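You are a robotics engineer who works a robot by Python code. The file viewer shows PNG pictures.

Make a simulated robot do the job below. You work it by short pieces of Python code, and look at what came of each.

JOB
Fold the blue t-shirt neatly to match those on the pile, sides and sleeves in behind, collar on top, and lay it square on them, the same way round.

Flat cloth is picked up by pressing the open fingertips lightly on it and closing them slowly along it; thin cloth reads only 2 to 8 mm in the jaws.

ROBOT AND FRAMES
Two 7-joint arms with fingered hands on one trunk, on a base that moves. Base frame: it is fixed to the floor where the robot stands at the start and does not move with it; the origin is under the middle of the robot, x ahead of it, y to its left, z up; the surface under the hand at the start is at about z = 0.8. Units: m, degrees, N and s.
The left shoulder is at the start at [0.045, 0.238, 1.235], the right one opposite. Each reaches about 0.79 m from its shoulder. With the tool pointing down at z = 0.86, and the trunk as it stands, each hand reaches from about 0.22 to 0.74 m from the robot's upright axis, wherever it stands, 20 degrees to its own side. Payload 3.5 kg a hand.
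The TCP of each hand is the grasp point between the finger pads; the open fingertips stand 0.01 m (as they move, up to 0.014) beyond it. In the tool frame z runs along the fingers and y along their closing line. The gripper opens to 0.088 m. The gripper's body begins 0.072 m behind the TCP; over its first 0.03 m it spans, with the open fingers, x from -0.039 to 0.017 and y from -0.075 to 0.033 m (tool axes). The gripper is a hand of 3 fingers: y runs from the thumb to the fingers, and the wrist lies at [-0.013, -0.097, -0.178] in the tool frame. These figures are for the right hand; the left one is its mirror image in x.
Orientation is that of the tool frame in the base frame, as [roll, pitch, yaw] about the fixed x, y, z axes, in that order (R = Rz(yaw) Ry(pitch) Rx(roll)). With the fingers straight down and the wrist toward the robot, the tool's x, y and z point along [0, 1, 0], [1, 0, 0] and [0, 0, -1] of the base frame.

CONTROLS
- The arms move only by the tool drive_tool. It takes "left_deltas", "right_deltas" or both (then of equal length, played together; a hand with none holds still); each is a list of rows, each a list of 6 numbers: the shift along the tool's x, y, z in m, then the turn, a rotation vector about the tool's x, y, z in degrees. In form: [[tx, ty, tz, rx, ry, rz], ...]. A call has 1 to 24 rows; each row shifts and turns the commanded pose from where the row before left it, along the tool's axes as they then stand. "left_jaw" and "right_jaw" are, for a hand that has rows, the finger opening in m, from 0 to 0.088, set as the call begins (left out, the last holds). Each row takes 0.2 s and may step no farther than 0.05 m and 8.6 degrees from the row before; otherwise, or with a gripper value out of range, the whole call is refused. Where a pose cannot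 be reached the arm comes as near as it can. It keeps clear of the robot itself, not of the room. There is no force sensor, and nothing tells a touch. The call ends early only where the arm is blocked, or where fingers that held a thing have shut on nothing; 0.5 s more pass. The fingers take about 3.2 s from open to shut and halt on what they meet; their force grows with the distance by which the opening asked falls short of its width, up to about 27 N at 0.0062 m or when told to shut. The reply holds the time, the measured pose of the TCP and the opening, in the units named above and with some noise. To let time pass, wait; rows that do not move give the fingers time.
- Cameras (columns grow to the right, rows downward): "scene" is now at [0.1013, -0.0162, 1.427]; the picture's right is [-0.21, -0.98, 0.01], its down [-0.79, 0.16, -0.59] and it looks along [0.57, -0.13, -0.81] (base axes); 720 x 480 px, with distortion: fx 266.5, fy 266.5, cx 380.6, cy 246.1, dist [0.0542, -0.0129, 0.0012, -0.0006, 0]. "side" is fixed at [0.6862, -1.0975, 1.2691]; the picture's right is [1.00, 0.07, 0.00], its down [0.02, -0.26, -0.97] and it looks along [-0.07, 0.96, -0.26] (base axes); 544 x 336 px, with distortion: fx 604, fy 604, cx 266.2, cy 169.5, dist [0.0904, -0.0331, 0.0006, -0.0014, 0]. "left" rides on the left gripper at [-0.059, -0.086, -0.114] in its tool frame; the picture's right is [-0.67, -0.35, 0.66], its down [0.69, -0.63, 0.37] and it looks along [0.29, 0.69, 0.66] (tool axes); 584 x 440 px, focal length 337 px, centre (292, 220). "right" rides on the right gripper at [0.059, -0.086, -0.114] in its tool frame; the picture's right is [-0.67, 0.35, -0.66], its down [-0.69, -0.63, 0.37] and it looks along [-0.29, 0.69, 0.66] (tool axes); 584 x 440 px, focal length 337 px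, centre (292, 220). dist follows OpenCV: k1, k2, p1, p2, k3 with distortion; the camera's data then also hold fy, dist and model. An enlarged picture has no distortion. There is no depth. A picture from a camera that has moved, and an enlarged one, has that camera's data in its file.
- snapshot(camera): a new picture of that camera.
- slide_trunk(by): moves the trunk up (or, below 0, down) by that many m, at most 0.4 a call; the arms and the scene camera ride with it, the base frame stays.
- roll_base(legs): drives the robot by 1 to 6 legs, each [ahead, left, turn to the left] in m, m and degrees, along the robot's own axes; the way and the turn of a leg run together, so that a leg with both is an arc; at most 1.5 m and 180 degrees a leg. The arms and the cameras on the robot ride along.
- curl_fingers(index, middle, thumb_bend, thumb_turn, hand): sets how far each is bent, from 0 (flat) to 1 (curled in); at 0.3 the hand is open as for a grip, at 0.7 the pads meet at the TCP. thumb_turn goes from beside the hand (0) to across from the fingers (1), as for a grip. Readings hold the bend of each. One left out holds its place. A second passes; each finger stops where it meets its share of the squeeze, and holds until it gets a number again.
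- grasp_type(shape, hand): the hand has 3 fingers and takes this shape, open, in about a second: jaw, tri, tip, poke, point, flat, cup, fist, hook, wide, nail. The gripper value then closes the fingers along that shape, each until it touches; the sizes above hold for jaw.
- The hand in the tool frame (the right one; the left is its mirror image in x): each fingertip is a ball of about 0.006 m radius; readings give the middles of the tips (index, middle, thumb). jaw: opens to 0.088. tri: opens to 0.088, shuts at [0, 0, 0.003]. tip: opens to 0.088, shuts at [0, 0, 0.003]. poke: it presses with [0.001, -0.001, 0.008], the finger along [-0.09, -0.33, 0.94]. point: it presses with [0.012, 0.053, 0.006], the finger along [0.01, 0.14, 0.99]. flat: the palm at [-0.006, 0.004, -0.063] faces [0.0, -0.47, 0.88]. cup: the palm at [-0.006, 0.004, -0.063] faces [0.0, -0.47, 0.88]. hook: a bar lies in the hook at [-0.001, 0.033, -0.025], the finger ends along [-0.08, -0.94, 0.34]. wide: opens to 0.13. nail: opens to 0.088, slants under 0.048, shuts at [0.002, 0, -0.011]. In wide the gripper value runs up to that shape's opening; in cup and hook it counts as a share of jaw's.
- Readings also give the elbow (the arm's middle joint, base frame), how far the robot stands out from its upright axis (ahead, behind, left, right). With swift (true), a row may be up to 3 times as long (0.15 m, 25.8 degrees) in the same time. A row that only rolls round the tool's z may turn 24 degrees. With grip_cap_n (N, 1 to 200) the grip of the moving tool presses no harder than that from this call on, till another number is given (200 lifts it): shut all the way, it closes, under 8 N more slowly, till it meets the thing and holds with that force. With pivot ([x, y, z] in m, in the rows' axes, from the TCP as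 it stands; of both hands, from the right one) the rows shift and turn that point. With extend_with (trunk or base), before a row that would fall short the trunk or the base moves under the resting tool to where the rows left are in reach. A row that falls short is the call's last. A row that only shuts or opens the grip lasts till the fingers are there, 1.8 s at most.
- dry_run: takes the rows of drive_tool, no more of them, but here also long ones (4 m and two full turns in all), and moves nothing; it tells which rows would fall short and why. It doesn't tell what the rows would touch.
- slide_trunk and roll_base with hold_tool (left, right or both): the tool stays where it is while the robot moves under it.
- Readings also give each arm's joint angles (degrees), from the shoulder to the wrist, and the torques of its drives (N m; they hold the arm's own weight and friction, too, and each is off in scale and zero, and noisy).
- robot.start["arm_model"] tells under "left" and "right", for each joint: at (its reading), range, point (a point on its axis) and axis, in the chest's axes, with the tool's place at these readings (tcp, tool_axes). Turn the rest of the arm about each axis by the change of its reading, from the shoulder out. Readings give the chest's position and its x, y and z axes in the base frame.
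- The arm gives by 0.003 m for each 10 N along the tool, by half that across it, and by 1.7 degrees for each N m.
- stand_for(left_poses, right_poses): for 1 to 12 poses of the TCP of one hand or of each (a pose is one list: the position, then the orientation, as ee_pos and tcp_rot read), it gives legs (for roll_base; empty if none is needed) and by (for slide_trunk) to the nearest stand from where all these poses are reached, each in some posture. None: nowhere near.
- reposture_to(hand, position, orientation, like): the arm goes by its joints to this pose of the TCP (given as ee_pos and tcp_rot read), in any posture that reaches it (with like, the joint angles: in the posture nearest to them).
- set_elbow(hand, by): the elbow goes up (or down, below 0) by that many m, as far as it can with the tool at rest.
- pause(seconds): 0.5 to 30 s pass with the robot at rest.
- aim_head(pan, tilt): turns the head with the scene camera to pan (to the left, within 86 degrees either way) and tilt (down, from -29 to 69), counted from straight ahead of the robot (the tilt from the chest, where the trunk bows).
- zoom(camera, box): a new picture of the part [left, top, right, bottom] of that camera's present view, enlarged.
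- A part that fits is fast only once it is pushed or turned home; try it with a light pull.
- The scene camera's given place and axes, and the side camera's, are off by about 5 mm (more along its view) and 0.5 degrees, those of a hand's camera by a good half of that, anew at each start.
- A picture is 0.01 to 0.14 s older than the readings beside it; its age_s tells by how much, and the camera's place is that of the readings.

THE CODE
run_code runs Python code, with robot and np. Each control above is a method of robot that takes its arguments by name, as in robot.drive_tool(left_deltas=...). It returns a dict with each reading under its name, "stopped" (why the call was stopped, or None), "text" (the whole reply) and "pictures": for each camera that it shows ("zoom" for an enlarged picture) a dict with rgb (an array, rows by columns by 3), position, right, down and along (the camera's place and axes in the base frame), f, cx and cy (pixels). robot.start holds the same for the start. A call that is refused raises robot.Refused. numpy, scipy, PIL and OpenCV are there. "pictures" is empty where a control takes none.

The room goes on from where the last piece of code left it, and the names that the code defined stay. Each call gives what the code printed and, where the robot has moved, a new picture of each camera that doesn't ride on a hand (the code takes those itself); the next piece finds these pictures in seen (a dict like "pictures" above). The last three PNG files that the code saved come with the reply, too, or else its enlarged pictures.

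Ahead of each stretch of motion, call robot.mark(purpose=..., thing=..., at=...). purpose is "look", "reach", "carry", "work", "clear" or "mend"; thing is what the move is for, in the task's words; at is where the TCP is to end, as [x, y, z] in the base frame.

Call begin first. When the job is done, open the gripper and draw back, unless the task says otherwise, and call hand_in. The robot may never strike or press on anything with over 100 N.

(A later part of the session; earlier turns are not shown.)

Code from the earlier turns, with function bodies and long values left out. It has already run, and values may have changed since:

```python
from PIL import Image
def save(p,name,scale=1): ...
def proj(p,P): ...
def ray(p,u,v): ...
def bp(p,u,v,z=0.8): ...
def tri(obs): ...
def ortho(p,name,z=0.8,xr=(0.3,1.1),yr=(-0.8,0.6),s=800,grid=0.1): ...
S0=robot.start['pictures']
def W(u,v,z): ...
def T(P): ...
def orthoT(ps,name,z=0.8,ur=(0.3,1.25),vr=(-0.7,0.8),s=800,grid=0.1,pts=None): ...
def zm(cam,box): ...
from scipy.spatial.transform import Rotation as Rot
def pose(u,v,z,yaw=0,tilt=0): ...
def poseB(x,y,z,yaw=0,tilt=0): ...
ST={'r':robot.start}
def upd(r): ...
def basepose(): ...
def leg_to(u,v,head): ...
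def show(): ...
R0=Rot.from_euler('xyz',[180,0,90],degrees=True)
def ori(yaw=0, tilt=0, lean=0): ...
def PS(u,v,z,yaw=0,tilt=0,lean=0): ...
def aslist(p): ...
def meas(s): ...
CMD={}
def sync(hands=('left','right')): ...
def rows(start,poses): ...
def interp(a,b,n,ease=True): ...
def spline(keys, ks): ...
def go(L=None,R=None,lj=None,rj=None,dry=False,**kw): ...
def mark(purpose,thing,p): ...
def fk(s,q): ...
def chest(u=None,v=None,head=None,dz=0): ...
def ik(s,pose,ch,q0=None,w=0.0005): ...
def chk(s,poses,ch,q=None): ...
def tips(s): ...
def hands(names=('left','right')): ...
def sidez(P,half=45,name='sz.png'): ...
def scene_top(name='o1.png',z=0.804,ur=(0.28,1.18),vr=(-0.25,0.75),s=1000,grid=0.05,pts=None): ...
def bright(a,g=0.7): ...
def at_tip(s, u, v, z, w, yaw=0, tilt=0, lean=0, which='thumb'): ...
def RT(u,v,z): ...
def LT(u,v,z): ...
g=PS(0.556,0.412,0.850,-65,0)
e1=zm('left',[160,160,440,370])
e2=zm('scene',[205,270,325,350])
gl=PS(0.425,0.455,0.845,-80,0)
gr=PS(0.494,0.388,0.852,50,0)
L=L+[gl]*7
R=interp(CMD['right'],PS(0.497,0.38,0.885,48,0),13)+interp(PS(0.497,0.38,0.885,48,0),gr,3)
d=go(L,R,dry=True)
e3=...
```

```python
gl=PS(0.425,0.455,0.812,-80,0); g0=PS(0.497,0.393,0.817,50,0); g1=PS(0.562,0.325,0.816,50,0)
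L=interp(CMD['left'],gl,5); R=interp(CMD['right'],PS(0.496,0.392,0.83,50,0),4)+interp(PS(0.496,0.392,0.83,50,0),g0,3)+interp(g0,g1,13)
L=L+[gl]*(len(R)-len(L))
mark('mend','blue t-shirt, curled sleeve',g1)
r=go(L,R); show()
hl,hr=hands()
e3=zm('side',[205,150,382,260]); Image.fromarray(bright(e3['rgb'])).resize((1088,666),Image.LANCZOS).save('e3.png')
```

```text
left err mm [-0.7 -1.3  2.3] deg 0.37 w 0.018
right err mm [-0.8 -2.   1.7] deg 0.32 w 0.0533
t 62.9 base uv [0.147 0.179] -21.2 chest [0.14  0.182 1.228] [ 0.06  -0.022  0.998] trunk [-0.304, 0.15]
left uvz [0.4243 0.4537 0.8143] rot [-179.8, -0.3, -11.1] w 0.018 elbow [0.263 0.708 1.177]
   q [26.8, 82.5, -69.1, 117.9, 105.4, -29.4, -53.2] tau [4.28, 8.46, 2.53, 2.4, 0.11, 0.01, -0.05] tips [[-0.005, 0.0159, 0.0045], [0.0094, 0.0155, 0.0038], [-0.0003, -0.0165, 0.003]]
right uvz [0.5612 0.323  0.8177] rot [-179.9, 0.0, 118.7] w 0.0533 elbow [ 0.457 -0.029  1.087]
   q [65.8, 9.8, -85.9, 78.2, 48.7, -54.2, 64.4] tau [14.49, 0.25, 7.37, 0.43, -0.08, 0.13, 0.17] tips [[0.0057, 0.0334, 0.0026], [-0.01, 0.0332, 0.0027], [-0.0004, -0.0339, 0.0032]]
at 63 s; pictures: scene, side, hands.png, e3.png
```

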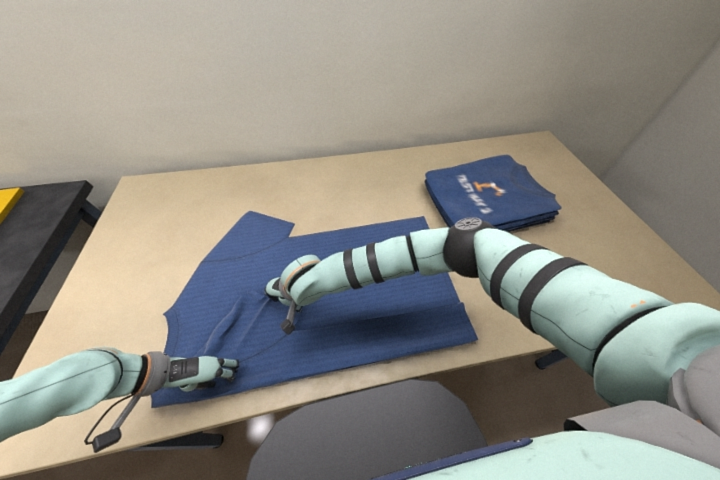

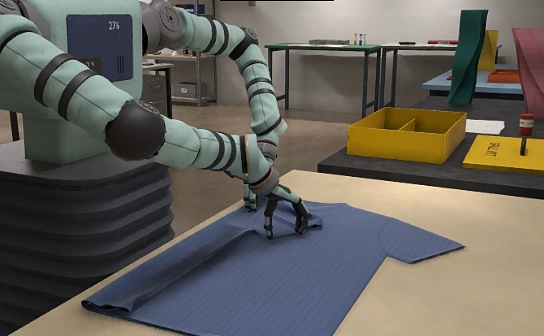

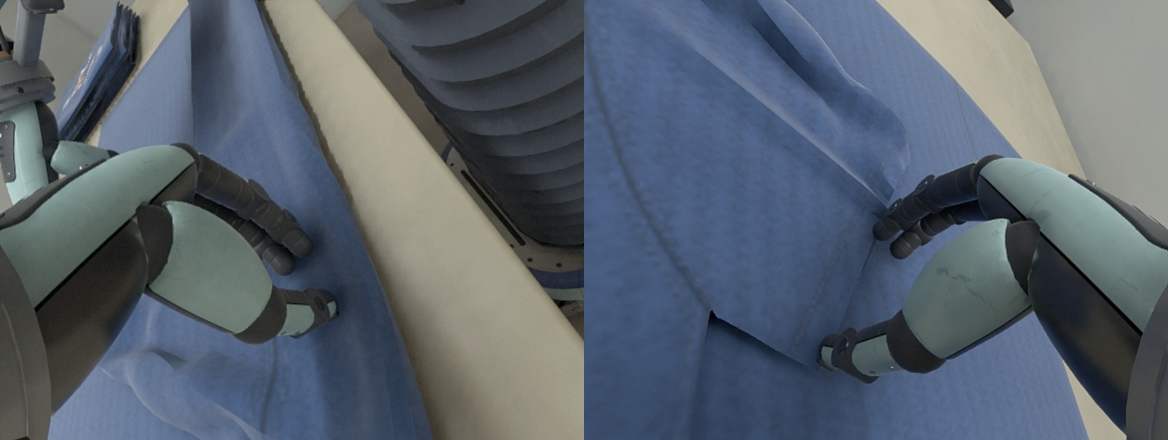

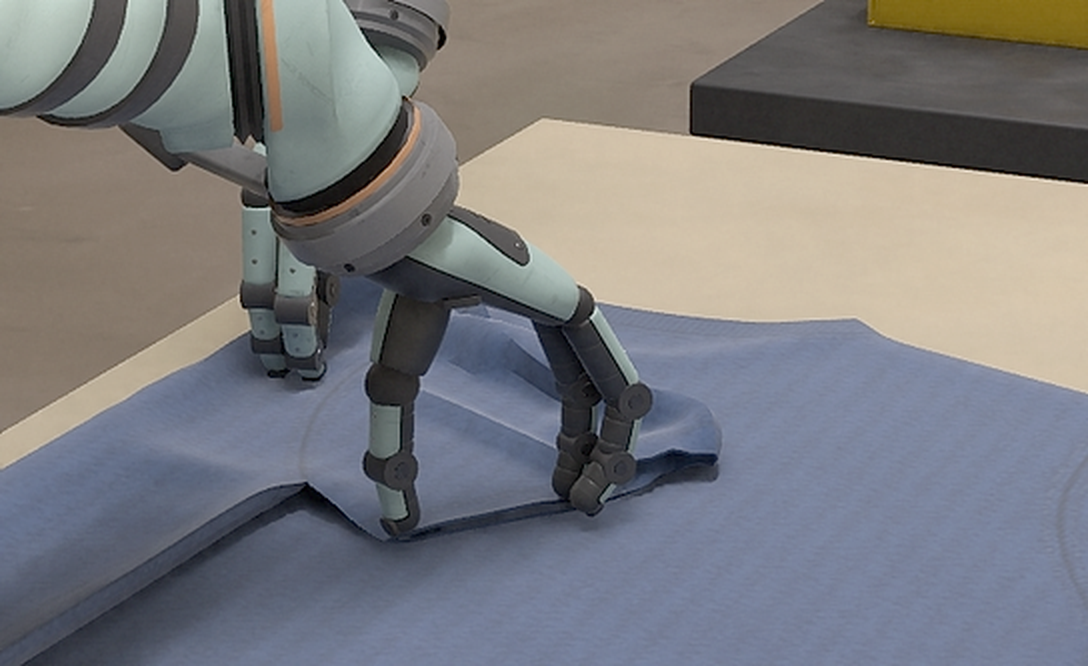

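```python
hr2=zm('right',[120,0,400,210])
a=orthoT([hr],None,z=0.82,ur=(0.38,0.66),vr=(0.28,0.60),s=2000,grid=0.02,pts=[T(t)[:2] for t in tips('right')+tips('left')])
b=orthoT([zm('scene',[140,270,335,400])],None,z=0.82,ur=(0.38,0.66),vr=(0.28,0.60),s=2000,grid=0.02,pts=[T(t)[:2] for t in tips('right')+tips('left')])
Image.fromarray(bright(np.hstack([a,b]))).save('o1.png')
Image.fromarray(bright(hr2['rgb'])).save('o2.png')
Image.fromarray(bright(zm('scene',[170,275,290,355])['rgb'])).save('o3.png')
```

```text
at 63 s; pictures: o1.png, o2.png, o3.png
```

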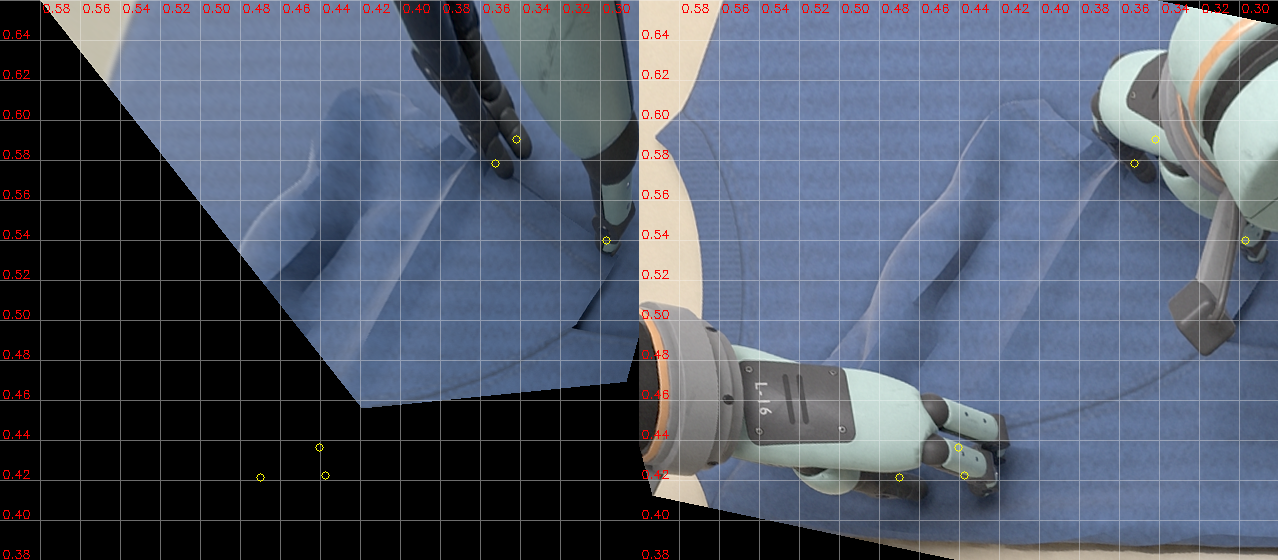

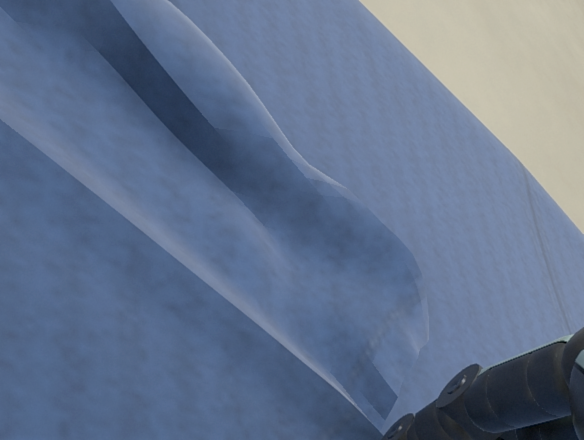

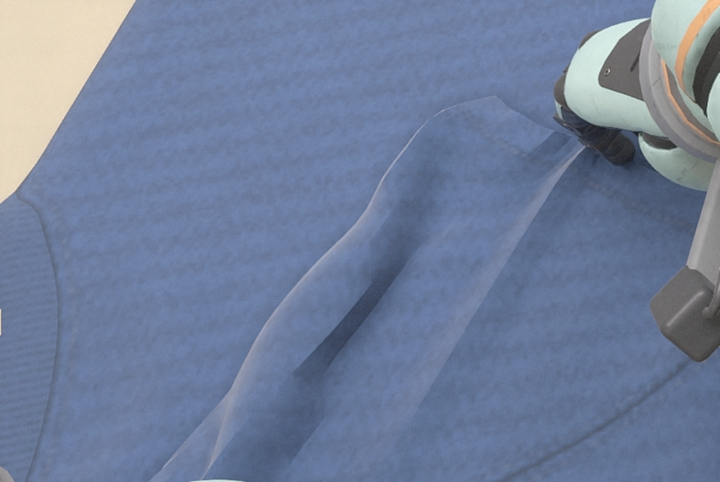

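```python
gr=PS(0.535,0.336,0.812,50,0)
R=spline([CMD['right'],PS(0.556,0.327,0.832,50,0),PS(0.537,0.335,0.83,50,0),gr],[0,2,5,8]); R=R+[gr]*(23-len(R))
g0=PS(0.492,0.441,0.817,-28,0); g1=PS(0.530,0.510,0.816,-28,0)
L=spline([CMD['left'],PS(0.43,0.455,0.835,-74,0),PS(0.485,0.443,0.85,-32,0),PS(0.492,0.441,0.83,-28,0),g0],[0,2,9,11,13])+interp(g0,g1,10)
d=go(L,R,dry=True)
if 'every row is in reach' in d['text']:
    mark('mend','blue t-shirt, curled sleeve',g1)
    r=go(L,R,lj=0.072); show()
    hl,hr=hands()
    e3=zm('side',[205,150,382,260]); Image.fromarray(bright(e3['rgb'])).resize((1088,666),Image.LANCZOS).save('e3.png')
```

```text
left_deltas 23 max step [0.014 7.344]
right_deltas 23 max step [0.011 0.   ]
every row is in reach
left fingertips at the last pose, as now bent (base frame): [[0.683, 0.269, 0.814], [0.693, 0.278, 0.814], [0.665, 0.298, 0.815]]
right fingertips at the last pose, as now bent (base frame): [[0.645, 0.14, 0.81], [0.652, 0.127, 0.81], [0.589, 0.104, 0.81]]
left err mm [-0.7 -2.1  2.5] deg 0.65 w 0.0722
right err mm [-0.1 -1.8  1.2] deg 0.3 w 0.0542
t 67.9 base uv [0.147 0.179] -21.2 chest [0.14  0.182 1.229] [ 0.059 -0.021  0.998] trunk [-0.304, 0.15]
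left uvz [0.5293 0.5079 0.8185] rot [-179.9, -0.4, 40.5] w 0.0722 elbow [0.245 0.704 1.145]
   q [16.0, 76.6, -49.3, 111.6, 51.8, -31.2, 33.3] tau [4.84, 8.81, 4.37, 2.49, -0.14, 0.23, 0.0] tips [[-0.005, 0.0426, 0.0029], [0.0086, 0.0409, 0.0034], [-0.0001, -0.0426, 0.0035]]
right uvz [0.5349 0.3342 0.8132] rot [180.0, 0.0, 118.7] w 0.0542 elbow [ 0.45  -0.022  1.079]
   q [64.2, 7.9, -86.9, 80.5, 45.5, -57.6, 69.4] tau [13.27, -0.1, 6.6, 0.57, 0.13, 0.05, 0.14] tips [[0.0057, 0.0334, 0.0026], [-0.0099, 0.0328, 0.0028], [-0.0004, -0.0339, 0.0032]]
at 68 s; pictures: scene, side, hands.png, e3.png
```

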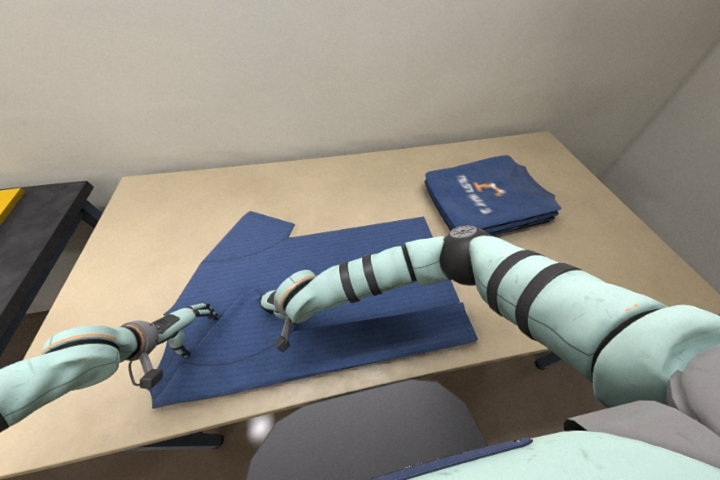

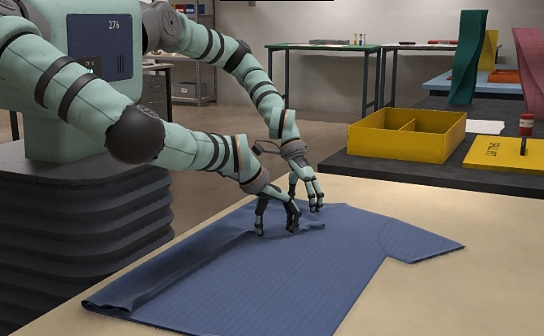

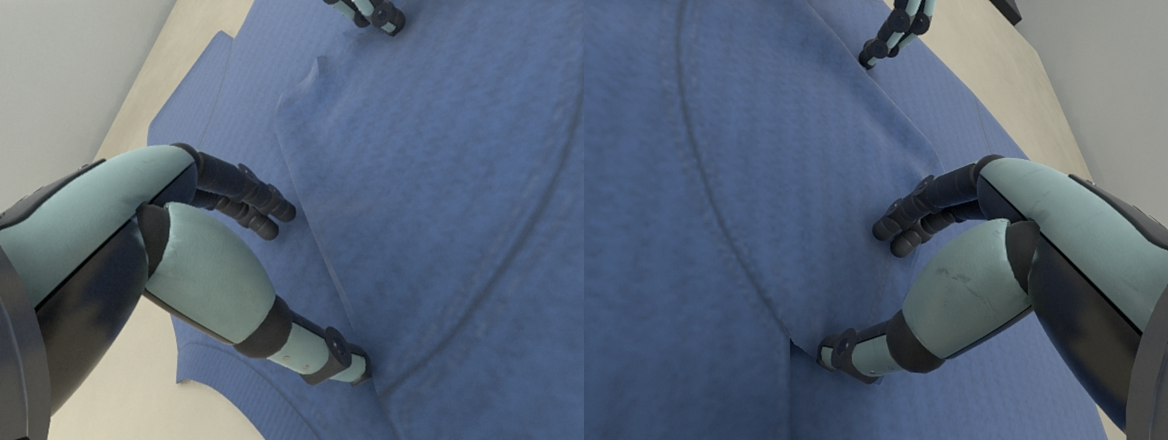

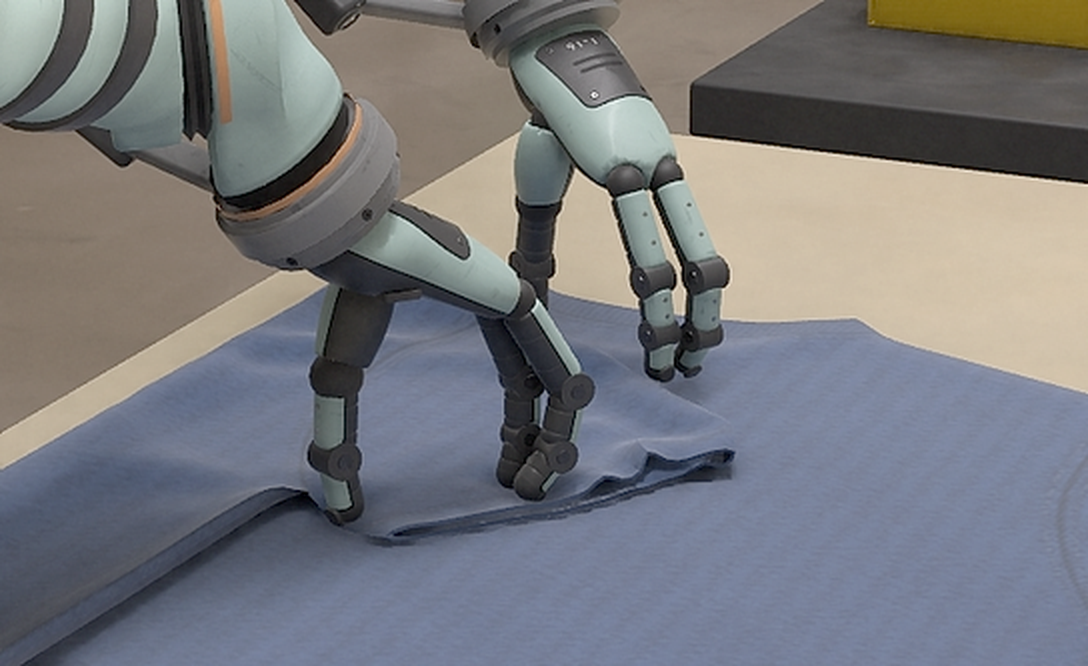

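```python
gl=PS(0.70,0.45,0.90,-15,0); gr=PS(0.65,-0.06,0.90,55,0)
L=spline([CMD['left'],PS(0.535,0.51,0.85,-28,0),gl],[0,3,14])
R=spline([CMD['right'],PS(0.538,0.33,0.85,50,0),PS(0.56,0.24,0.885,51,0),gr],[0,3,6,14])
d=go(L,R,dry=True)
if 'every row is in reach' in d['text']:
    mark('reach','blue t-shirt, far sleeve and hem corner',PS(0.88,0.42,0.81))
    r=go(L,R,lj=0.03,rj=0.03)
    ps=scene_top(ur=(0.28,0.95))
    r=upd(robot.slide_trunk(by=-0.2,hold_tool='both')); show()
```

```text
left_deltas 14 max step [0.026 2.047]
right_deltas 14 max step [0.044 0.605]
every row is in reach
left fingertips at the last pose, as now bent (base frame): [[0.843, 0.138, 0.9], [0.85, 0.149, 0.9], [0.777, 0.192, 0.9]]
right fingertips at the last pose, as now bent (base frame): [[0.607, -0.268, 0.898], [0.615, -0.28, 0.898], [0.554, -0.31, 0.898]]
left err mm [-1.8 -5.3  2.8] deg 0.44 w 0.0285
right err mm [-1.9 -4.   1.6] deg 0.3 w 0.0285
t 74.8 base uv [0.147 0.179] -21.2 chest [0.218 0.179 1.016] [ 0.296 -0.115  0.948] trunk [-0.104, 0.35]
left uvz [0.6985 0.4451 0.9034] rot [179.8, -0.4, 53.7] w 0.0285 elbow [0.407 0.687 1.038]
   q [70.6, 88.0, -37.0, 120.1, 99.5, -81.2, 62.5] tau [7.8, 5.74, 5.09, -0.34, -0.21, 0.16, -0.07] tips [[-0.0052, 0.0207, 0.0035], [0.0088, 0.0203, 0.0031], [-0.0003, -0.0218, 0.0032]]
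right uvz [ 0.6484 -0.0635  0.9022] rot [179.8, 0.0, 123.8] w 0.0285 elbow [ 0.374 -0.33   1.098]
   q [98.9, 98.8, -74.1, 120.5, 127.9, -57.2, 1.3] tau [9.32, 4.62, 8.0, -1.95, 0.26, 0.27, 0.13] tips [[0.0048, 0.0211, 0.0028], [-0.009, 0.0215, 0.0035], [0.0004, -0.0223, 0.0022]]
at 75 s; pictures: scene, side, o1.png
```

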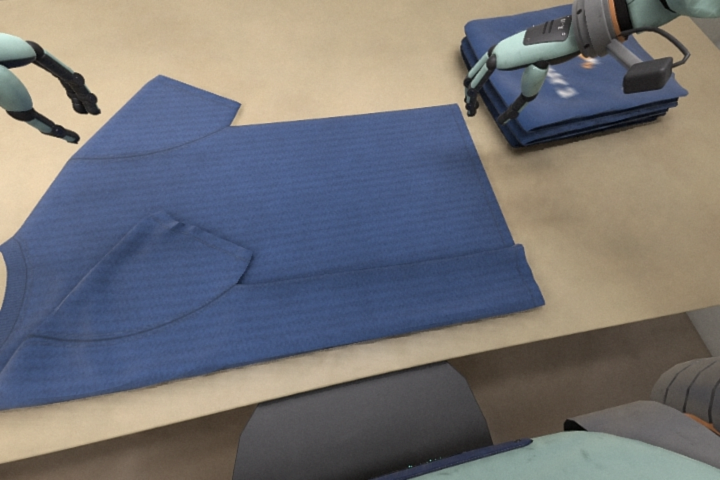

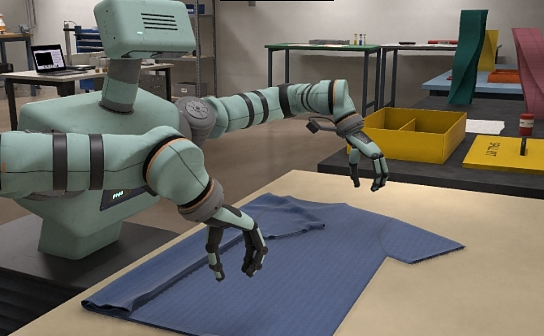

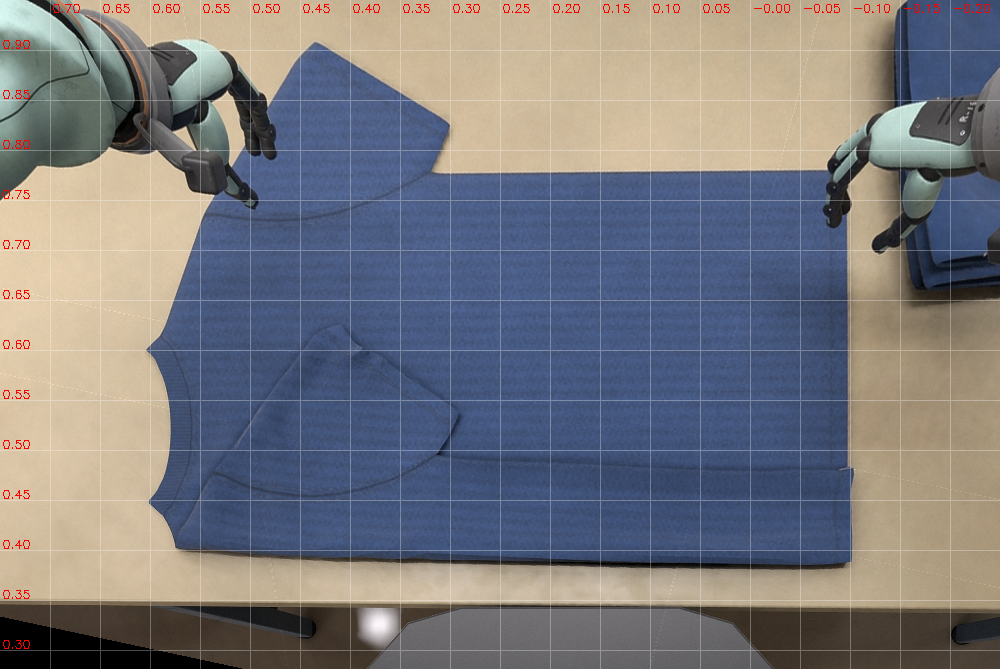

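```python
def oriF(yaw,fwd=0,side=0):
    # yaw first, then tip about the table's long axis (fwd>0: fingers point away from robot), then about its short axis (side>0: fingers point to +v)
    return Rot.from_euler('z',-21,degrees=True)*Rot.from_euler('x',side,degrees=True)*Rot.from_euler('y',-fwd,degrees=True)*Rot.from_euler('z',yaw,degrees=True)*R0
def PF(u,v,z,yaw=0,fwd=0,side=0): return (W(u,v,z),oriF(yaw,fwd,side))
CH0=None
ch=chest()
for yaw,f in ((-90,10),(-90,15),(-90,20),(-80,10),(-70,8)):
    print(yaw,f); chk('left',[PF(0.874,0.421,0.811,yaw,f)],ch)
chk('right',[PF(0.766,-0.064,0.811,90,0)],ch)
sync_err=[T(meas(s)[0]-CMD[s][0]) for s in ('left','right')]; print(sync_err)
for f in (10,15,20):
    go(interp(CMD['left'],PF(0.874,0.421,0.811,-90,f),14),interp(CMD['right'],PF(0.766,-0.064,0.811,90,0),14),dry=True)
ps=scene_top(ur=(0.28,0.98))
```

```text
-90 10
  left [0.874 0.421 0.811] q [  93   39  -38   23  127 -102  -62] err 0.0 0.0 elbow [0.57 0.49 0.99]
-90 15
  left [0.874 0.421 0.811] q [ 85  44 -35  39 124 -96 -60] err 0.0 0.0 elbow [0.55 0.53 0.96]
-90 20
  left [0.874 0.421 0.811] q [ 83  49 -43  49 127 -85 -63] err 0.0 0.0 elbow [0.54 0.55 0.96]
-80 10
  left [0.874 0.421 0.811] q [ 86  45 -39  40 125 -91 -51] err 0.0 0.0 elbow [0.55 0.53 0.97]
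-70 8
  left [0.874 0.421 0.811] q [ 82  47 -37  47 119 -86 -39] err 0.0 0.0 elbow [0.54 0.55 0.96]
  right [ 0.766 -0.064  0.811] q [ 88  65 -67  70 150 -86 -47] err 0.0 0.0 elbow [ 0.51 -0.25  1.01]
[array([-0.00150851, -0.00492109,  0.0034    ]), array([-0.00156011, -0.00354024,  0.0022    ])]
left_deltas 14 max step [0.018 6.719]
right_deltas 14 max step [0.013 3.112]
every row is in reach
left fingertips at the last pose, as now bent (base frame): [[0.952, 0.059, 0.81], [0.965, 0.054, 0.813], [0.973, 0.097, 0.812]]
right fingertips at the last pose, as now bent (base frame): [[0.692, -0.315, 0.809], [0.705, -0.32, 0.808], [0.681, -0.357, 0.809]]
left_deltas 14 max step [0.018 6.782]
right_deltas 14 max step [0.013 3.112]
every row is in reach
left fingertips at the last pose, as now bent (base frame): [[0.953, 0.058, 0.81], [0.965, 0.053, 0.814], [0.973, 0.097, 0.812]]
right fingertips at the last pose, as now bent (base frame): [[0.692, -0.315, 0.809], [0.705, -0.32, 0.808], [0.681, -0.357, 0.809]]
left_deltas 14 max step [0.018 6.868]
right_deltas 14 max step [0.013 3.112]
every row is in reach
left fingertips at the last pose, as now bent (base frame): [[0.953, 0.058, 0.81], [0.965, 0.053, 0.815], [0.973, 0.097, 0.812]]
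right fingertips at the last pose, as now bent (base frame): [[0.692, -0.315, 0.809], [0.705, -0.32, 0.808], [0.681, -0.357, 0.809]]
at 75 s; pictures: scene, side, o1.png
```

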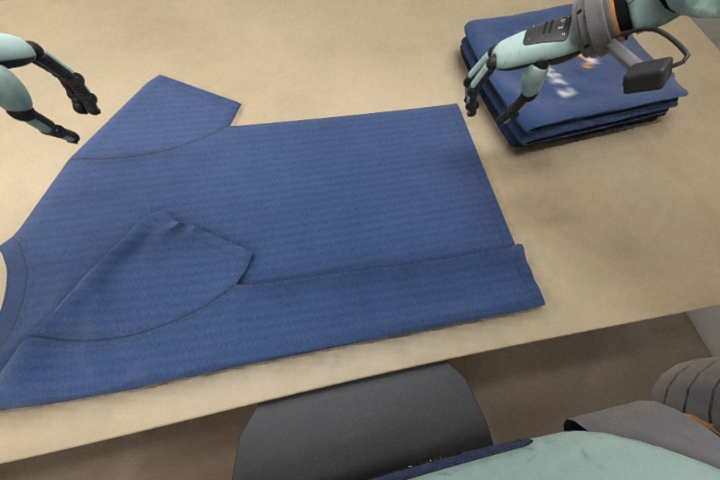

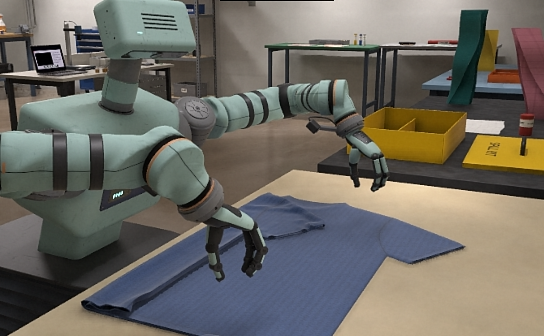

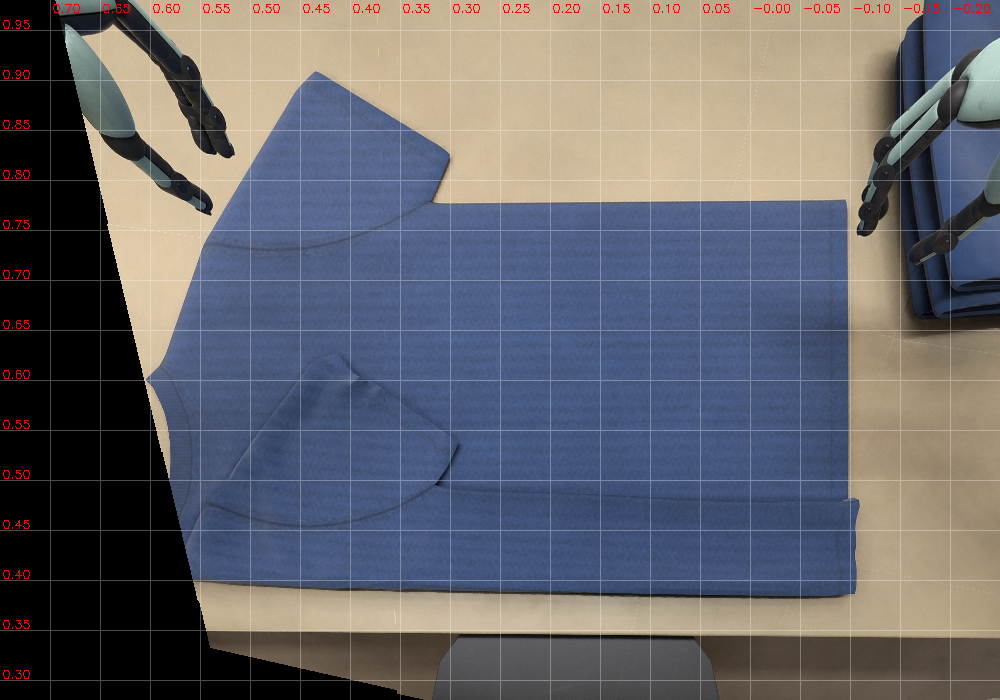

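```python
sc=ps[0]; print(T(sc['position']))
g1=zm('scene',[220,330,520,480]); Image.fromarray(bright(g1['rgb'])).save('g1.png')
g2=zm('side',[0,195,228,336]); Image.fromarray(bright(g2['rgb'])).resize((1088,666),Image.LANCZOS).save('g2.png')
for z in (0.78,0.80,0.82,0.85): print(z,np.round(T(bp(sc,445,363,z)),3),np.round(T(bp(sc,258,404,z)),3))
print(ST['r']['stands out'])
```

```text
[0.37440682 0.16257347 1.179     ]
0.78 [0.338 0.052 0.78 ] [0.343 0.299 0.78 ]
0.8 [0.34  0.058 0.8  ] [0.345 0.292 0.8  ]
0.82 [0.342 0.063 0.82 ] [0.346 0.285 0.82 ]
0.85 [0.345 0.072 0.85 ] [0.349 0.275 0.85 ]
[0.6, 0.26, 0.57, 0.58]
at 75 s; pictures: g1.png, g2.png
```

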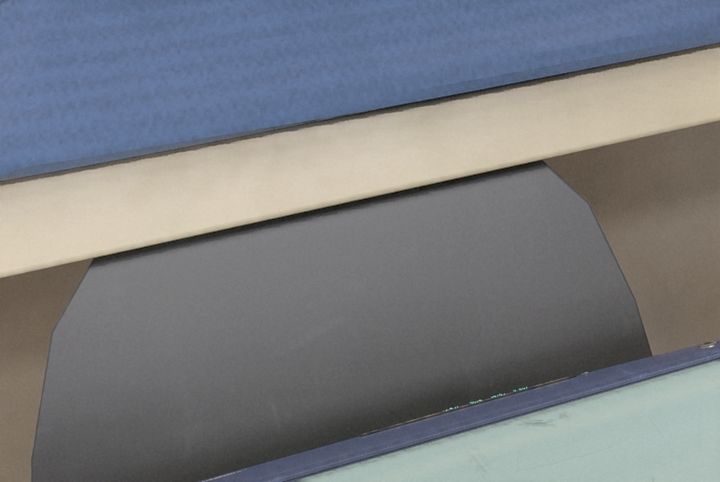

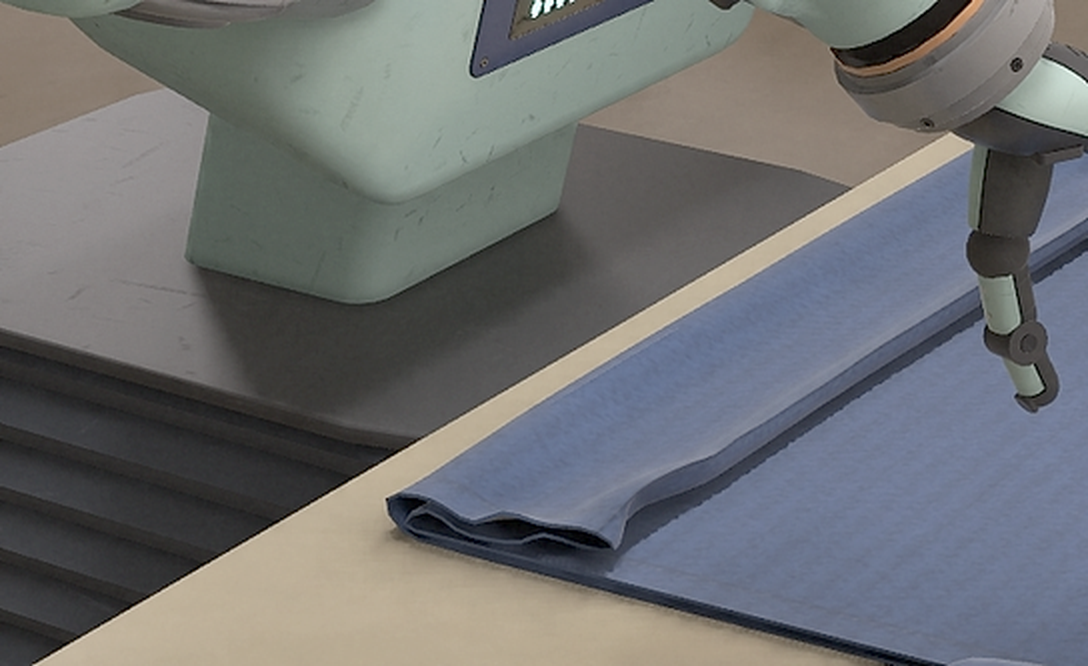

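```python
for a,b in (((55,330),(401.5,85.5)),((92,260),(401.5,85.5)),((588,203),(165,214)),((635,300),(165,214)),((588,203),(190,220))):
    X,res=tri([(g1,*a),(g2,*b)]); print(a,b,np.round(T(X),3),res)
s0=S0['scene']
for z in (0.95,0.97,0.99):
    print(z,[np.round(bp(s0,*p,z)[:2],3) for p in ((410,380),(440,382),(466,402),(483,440),(290,410),(273,425),(253,455))])
for z in (0.75,0.77,0.79):
    print(z,[np.round(T(bp(g1,*p,z))[:2]-[0.147,0.179],3) for p in ((543,161),(588,203),(635,300),(92,260),(55,330),(32,440))])
```

```text
(55, 330) (401.5, 85.5) [0.303 0.307 0.781] [array([23.4, 24.5]), array([17.3, -3.2])]
(92, 260) (401.5, 85.5) [0.328 0.279 0.796] [array([31.3, 30.7]), array([22.9, -5. ])]
(588, 203) (165, 214) [0.292 0.009 0.766] [array([38.9, 32.7]), array([33.1,  6.4])]
(635, 300) (165, 214) [0.258 0.012 0.762] [array([3.7, 3.5]), array([2.7, 0.9])]
(588, 203) (190, 220) [0.299 0.014 0.762] [array([23.5, 20.4]), array([20.3,  4. ])]
0.95 [array([ 0.17 , -0.085]), array([ 0.158, -0.132]), array([ 0.125, -0.162]), array([ 0.077, -0.167]), array([0.17 , 0.102]), array([0.156, 0.125]), array([0.128, 0.15 ])]
0.97 [array([ 0.168, -0.083]), array([ 0.156, -0.127]), array([ 0.124, -0.156]), array([ 0.078, -0.161]), array([0.167, 0.097]), array([0.154, 0.12 ]), array([0.127, 0.143])]
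0.99 [array([ 0.165, -0.08 ]), array([ 0.154, -0.122]), array([ 0.123, -0.149]), array([ 0.079, -0.154]), array([0.164, 0.092]), array([0.152, 0.114]), array([0.126, 0.136])]
0.75 [array([ 0.192, -0.138]), array([ 0.164, -0.158]), array([ 0.11 , -0.169]), array([0.194, 0.13 ]), array([0.164, 0.151]), array([0.118, 0.163])]
0.77 [array([ 0.193, -0.132]), array([ 0.167, -0.151]), array([ 0.115, -0.162]), array([0.196, 0.123]), array([0.167, 0.143]), array([0.123, 0.155])]
0.79 [array([ 0.195, -0.126]), array([ 0.17 , -0.145]), array([ 0.121, -0.155]), array([0.197, 0.116]), array([0.17 , 0.135]), array([0.128, 0.146])]
at 75 s; pictures: none, as the robot has not moved
```

```python
sync()
gl=PF(0.874,0.421,0.833,-87,12); gr=PF(0.766,-0.064,0.833,90,0)
L=interp(CMD['left'],gl,13); R=interp(CMD['right'],gr,13)
mark('reach','blue t-shirt, far sleeve and hem corner',PF(0.874,0.421,0.811))
r=go(L,R,lj=0.036,rj=0.036); show()
hl,hr=hands()
a=orthoT([hl],None,z=0.804,ur=(0.78,0.96),vr=(0.30,0.52),s=2500,grid=0.02,pts=[T(t)[:2] for t in tips('left')])
b=orthoT([hr],None,z=0.804,ur=(0.66,0.84),vr=(-0.16,0.06),s=2500,grid=0.02,pts=[T(t)[:2] for t in tips('right')])
Image.fromarray(bright(np.hstack([a,b]))).save('o1.png')
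print(np.round([T(t) for t in tips('left')+tips('right')],4))
```

```text
left err mm [ 0.2  1.8 -0.7] deg 0.13 w 0.0335
right err mm [ 0.2  0.3 -1.7] deg 0.1 w 0.0335
t 78.6 base uv [0.147 0.179] -21.2 chest [0.219 0.179 1.016] [ 0.297 -0.115  0.948] trunk [-0.104, 0.35]
left uvz [0.8742 0.4228 0.8323] rot [179.3, -12.1, -17.9] w 0.0335 elbow [0.554 0.527 0.974]
   q [87.2, 44.4, -33.2, 39.7, 124.2, -100.0, -52.7] tau [14.84, 4.92, 2.68, 2.8, 0.3, 0.23, -0.07] tips [[-0.0056, 0.0238, 0.004], [0.0091, 0.0237, 0.0029], [0.0004, -0.0239, 0.0033]]
right uvz [ 0.7662 -0.0637  0.8313] rot [180.0, 0.1, 159.0] w 0.0335 elbow [ 0.502 -0.256  1.026]
   q [91.7, 67.4, -69.8, 72.3, 152.5, -86.4, -46.0] tau [15.46, 8.28, 8.05, -1.14, 0.4, 0.25, 0.12] tips [[0.0051, 0.0243, 0.003], [-0.0097, 0.0239, 0.0037], [-0.0003, -0.0232, 0.0027]]
[[ 0.8708  0.3987  0.8275]
 [ 0.8849  0.3996  0.8317]
 [ 0.874   0.4466  0.8289]
 [ 0.7611 -0.0394  0.8283]
 [ 0.7759 -0.0398  0.8276]
 [ 0.7665 -0.0869  0.8286]]
at 79 s; pictures: scene, side, hands.png, o1.png
```

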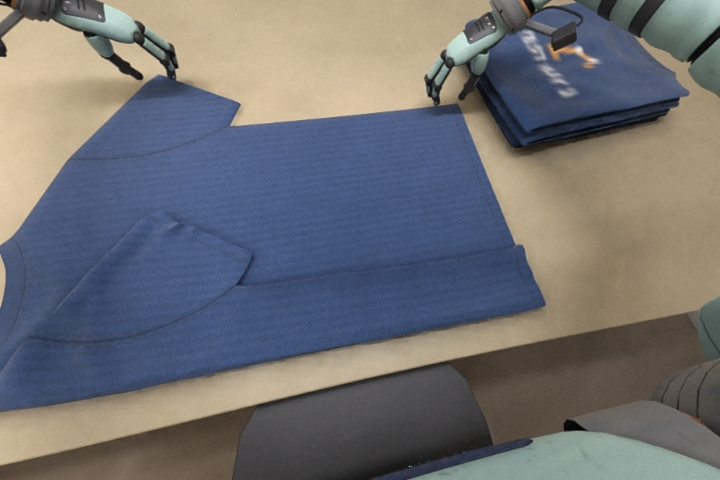

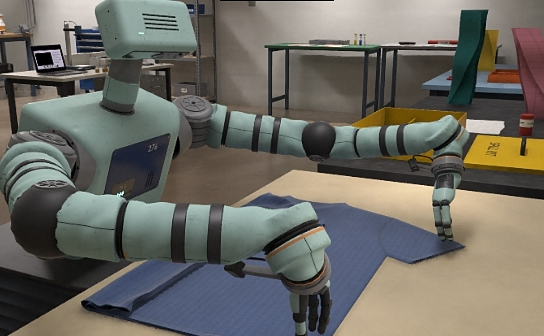

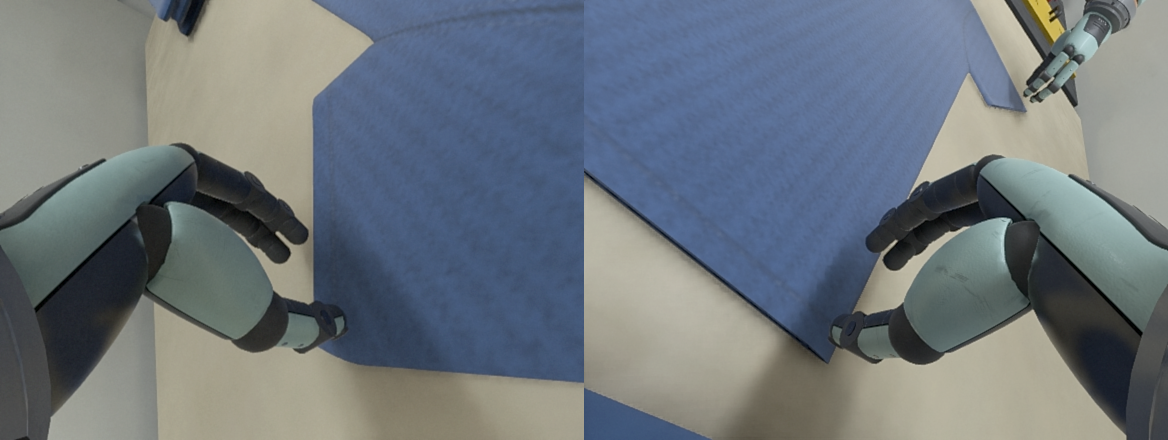

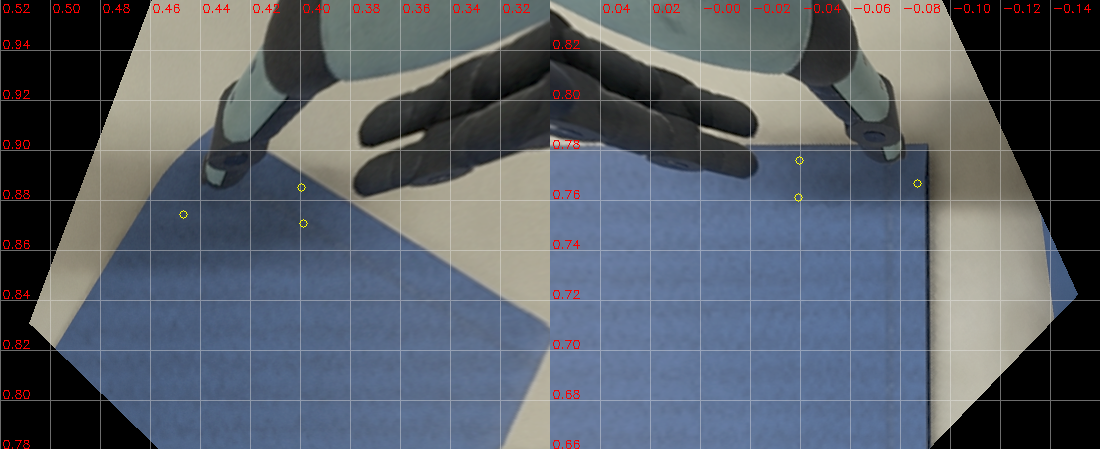

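```python
gl=PF(0.877,0.426,0.811,-87,11); gr=PF(0.768,-0.061,0.811,90,0)
r=go(interp(CMD['left'],gl,5),interp(CMD['right'],gr,5)); show()
hl,hr=hands()
print(np.round([T(t) for t in tips('left')+tips('right')],4))
sidez(gl[0],name='sz2.png')
```

```text
left err mm [-0.2  0.8  1.1] deg 0.06 w 0.0338
right err mm [-0.8  0.2  0.5] deg 0.22 w 0.0341
t 80.1 base uv [0.147 0.179] -21.2 chest [0.218 0.179 1.016] [ 0.295 -0.115  0.948] trunk [-0.104, 0.35]
left uvz [0.8768 0.4268 0.8121] rot [179.4, -11.0, -18.0] w 0.0338 elbow [0.559 0.513 0.974]
   q [88.3, 41.5, -33.0, 31.9, 123.4, -100.2, -57.4] tau [13.08, 4.43, 1.12, 2.05, -0.21, -0.06, -0.06] tips [[-0.0056, 0.0238, 0.004], [0.0091, 0.0237, 0.0029], [0.0004, -0.0239, 0.0033]]
right uvz [ 0.7672 -0.0608  0.8115] rot [-179.9, 0.2, 159.0] w 0.0341 elbow [ 0.505 -0.253  1.015]
   q [89.6, 65.8, -69.5, 71.4, 150.8, -84.5, -47.8] tau [13.93, 6.7, 5.89, -1.13, 0.09, 0.02, 0.14] tips [[0.0051, 0.0243, 0.003], [-0.0097, 0.0239, 0.0037], [-0.0008, -0.0253, 0.0038]]
[[ 0.8733  0.4027  0.8073]
 [ 0.8875  0.4036  0.8112]
 [ 0.8766  0.4506  0.8087]
 [ 0.7622 -0.0365  0.8084]
 [ 0.777  -0.0369  0.8078]
 [ 0.7681 -0.0861  0.8077]]
at 80 s; pictures: scene, side, hands.png, sz2.png
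```

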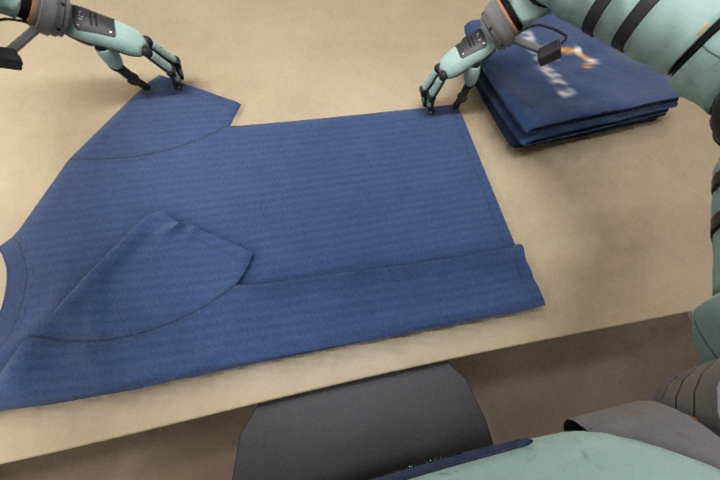

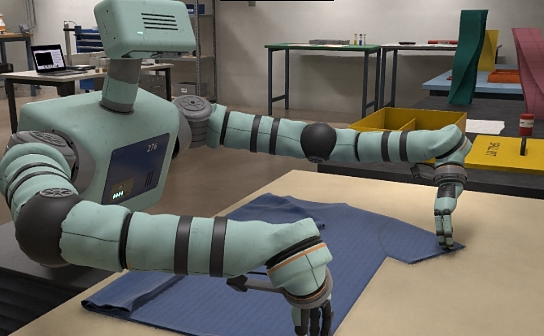

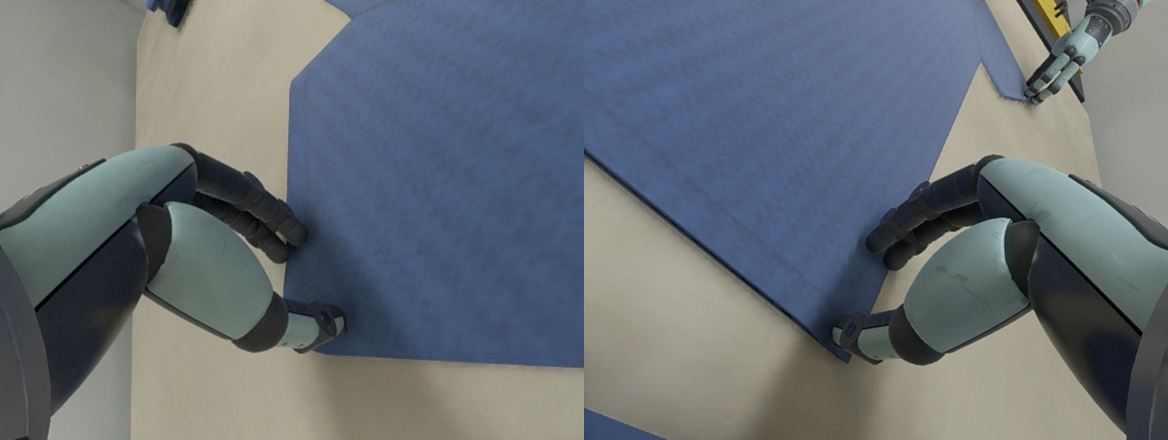

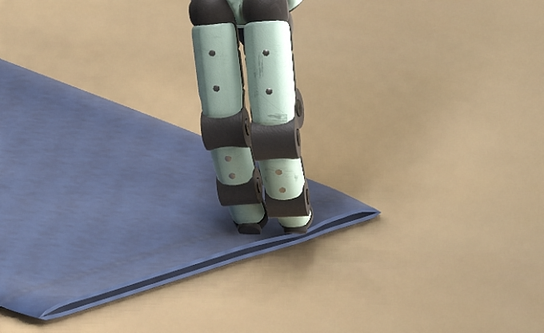

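```python
gr2=PF(0.768,-0.045,0.811,90,0)
R=interp(CMD['right'],gr2,7,False)+[gr2]*2
r=go([CMD['left']]*9,R,lj=0.0,rj=0.0,grip_cap_n=14); show()
hl,hr=hands()
sidez(gl[0],name='sz2.png')
```

```text
left err mm [0.2 0.4 2.2] deg 0.14 w 0.0
right err mm [-0.3  0.4  0.7] deg 0.25 w 0.0
t 82.3 base uv [0.147 0.179] -21.2 chest [0.218 0.179 1.016] [ 0.295 -0.115  0.948] trunk [-0.104, 0.35]
left uvz [0.8772 0.4264 0.8132] rot [179.3, -11.0, -18.0] w 0.0 elbow [0.559 0.513 0.974]
   q [88.5, 41.5, -33.0, 31.7, 123.4, -100.2, -57.4] tau [11.41, 5.11, 0.65, 2.27, -0.43, -0.33, -0.06] tips [[-0.0077, 0.006, 0.0038], [0.0104, 0.0034, 0.004], [0.0, -0.0039, 0.004]]
right uvz [ 0.7677 -0.0446  0.8117] rot [-179.9, 0.2, 158.9] w 0.0 elbow [ 0.509 -0.247  1.014]
   q [90.2, 64.6, -69.6, 72.5, 149.2, -83.0, -46.1] tau [13.43, 7.76, 6.41, -0.9, 0.06, 0.12, 0.09] tips [[0.0074, 0.0022, 0.0024], [-0.0104, -0.0035, 0.0021], [-0.0019, -0.0071, 0.0026]]
at 83 s; pictures: scene, side, hands.png, sz2.png
```

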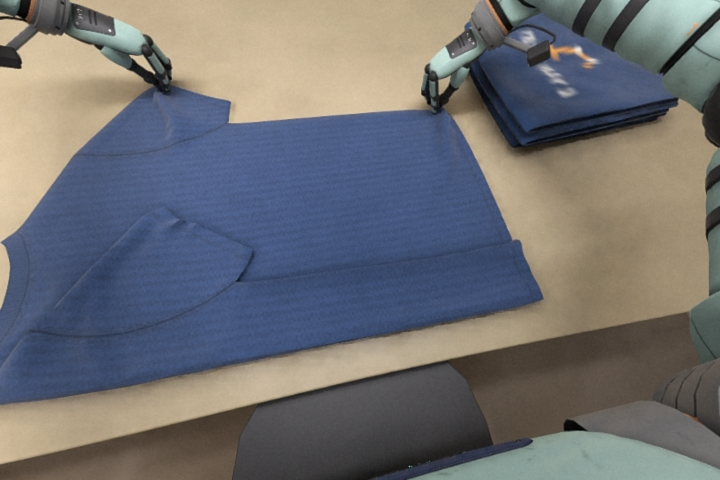

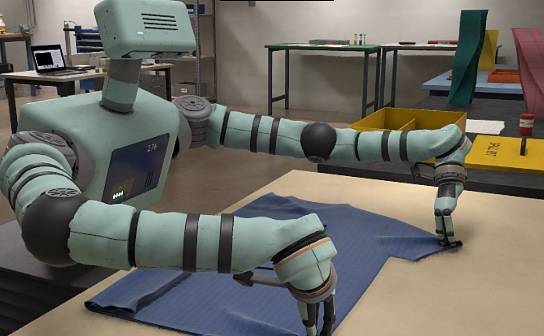

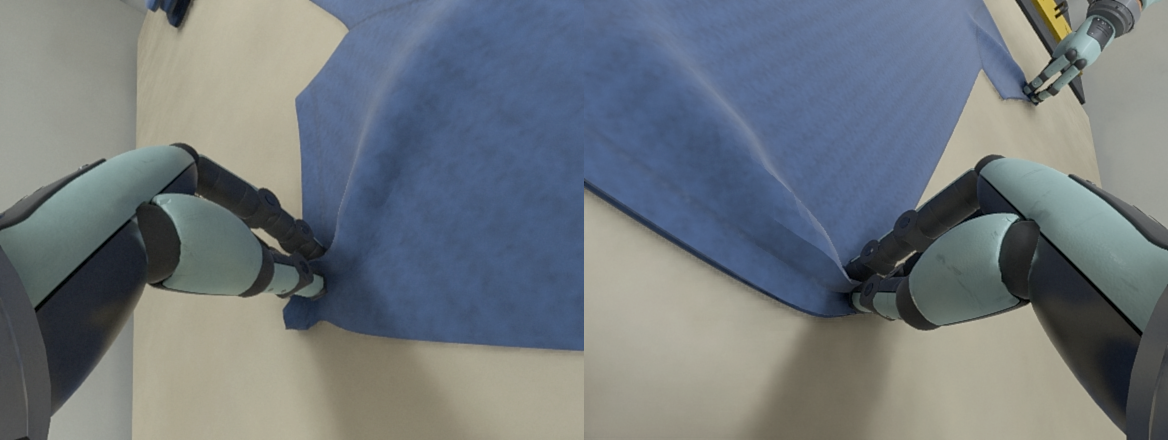

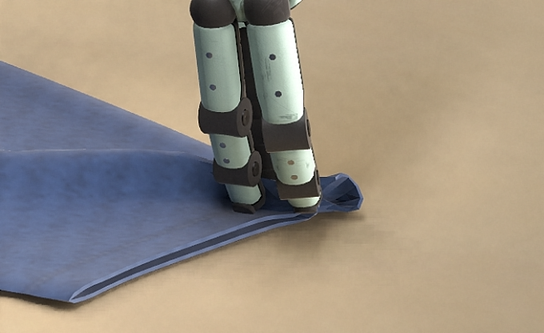

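```python
gl=PF(0.866,0.426,0.865,-88,24); gr=PF(0.762,-0.045,0.84,90,12)
mark('work','blue t-shirt, far side',PF(0.47,0.426,0.84))
r=go(interp(CMD['left'],gl,5),interp(CMD['right'],gr,5)); show()
hl,hr=hands()
ps=scene_top(ur=(0.28,0.98))
```

```text
left err mm [-1.1  1.3 -0.8] deg 0.13 w 0.0
right err mm [-0.8  0.8 -1.4] deg 0.22 w 0.0
t 84.8 base uv [0.147 0.179] -21.2 chest [0.219 0.179 1.016] [ 0.297 -0.115  0.948] trunk [-0.104, 0.35]
left uvz [0.8649 0.4273 0.8642] rot [179.2, -23.9, -18.8] w 0.0 elbow [0.525 0.577 0.957]
   q [78.6, 52.6, -28.8, 62.4, 119.3, -90.2, -52.0] tau [13.69, 5.81, 3.99, 2.37, 0.25, 0.3, -0.1] tips [[-0.0085, 0.006, 0.0039], [0.0085, 0.0021, 0.0044], [-0.0011, -0.0051, 0.0039]]
right uvz [ 0.7612 -0.0442  0.8386] rot [-180.0, 11.8, 159.1] w 0.0 elbow [ 0.48  -0.279  1.027]
   q [88.0, 72.9, -65.4, 87.4, 139.4, -70.6, -48.2] tau [14.65, 7.95, 8.98, -1.36, 0.34, 0.21, 0.13] tips [[0.0074, 0.0022, 0.0024], [-0.0063, -0.0005, 0.0039], [-0.0019, -0.0071, 0.0026]]
at 85 s; pictures: scene, side, hands.png, o1.png
```

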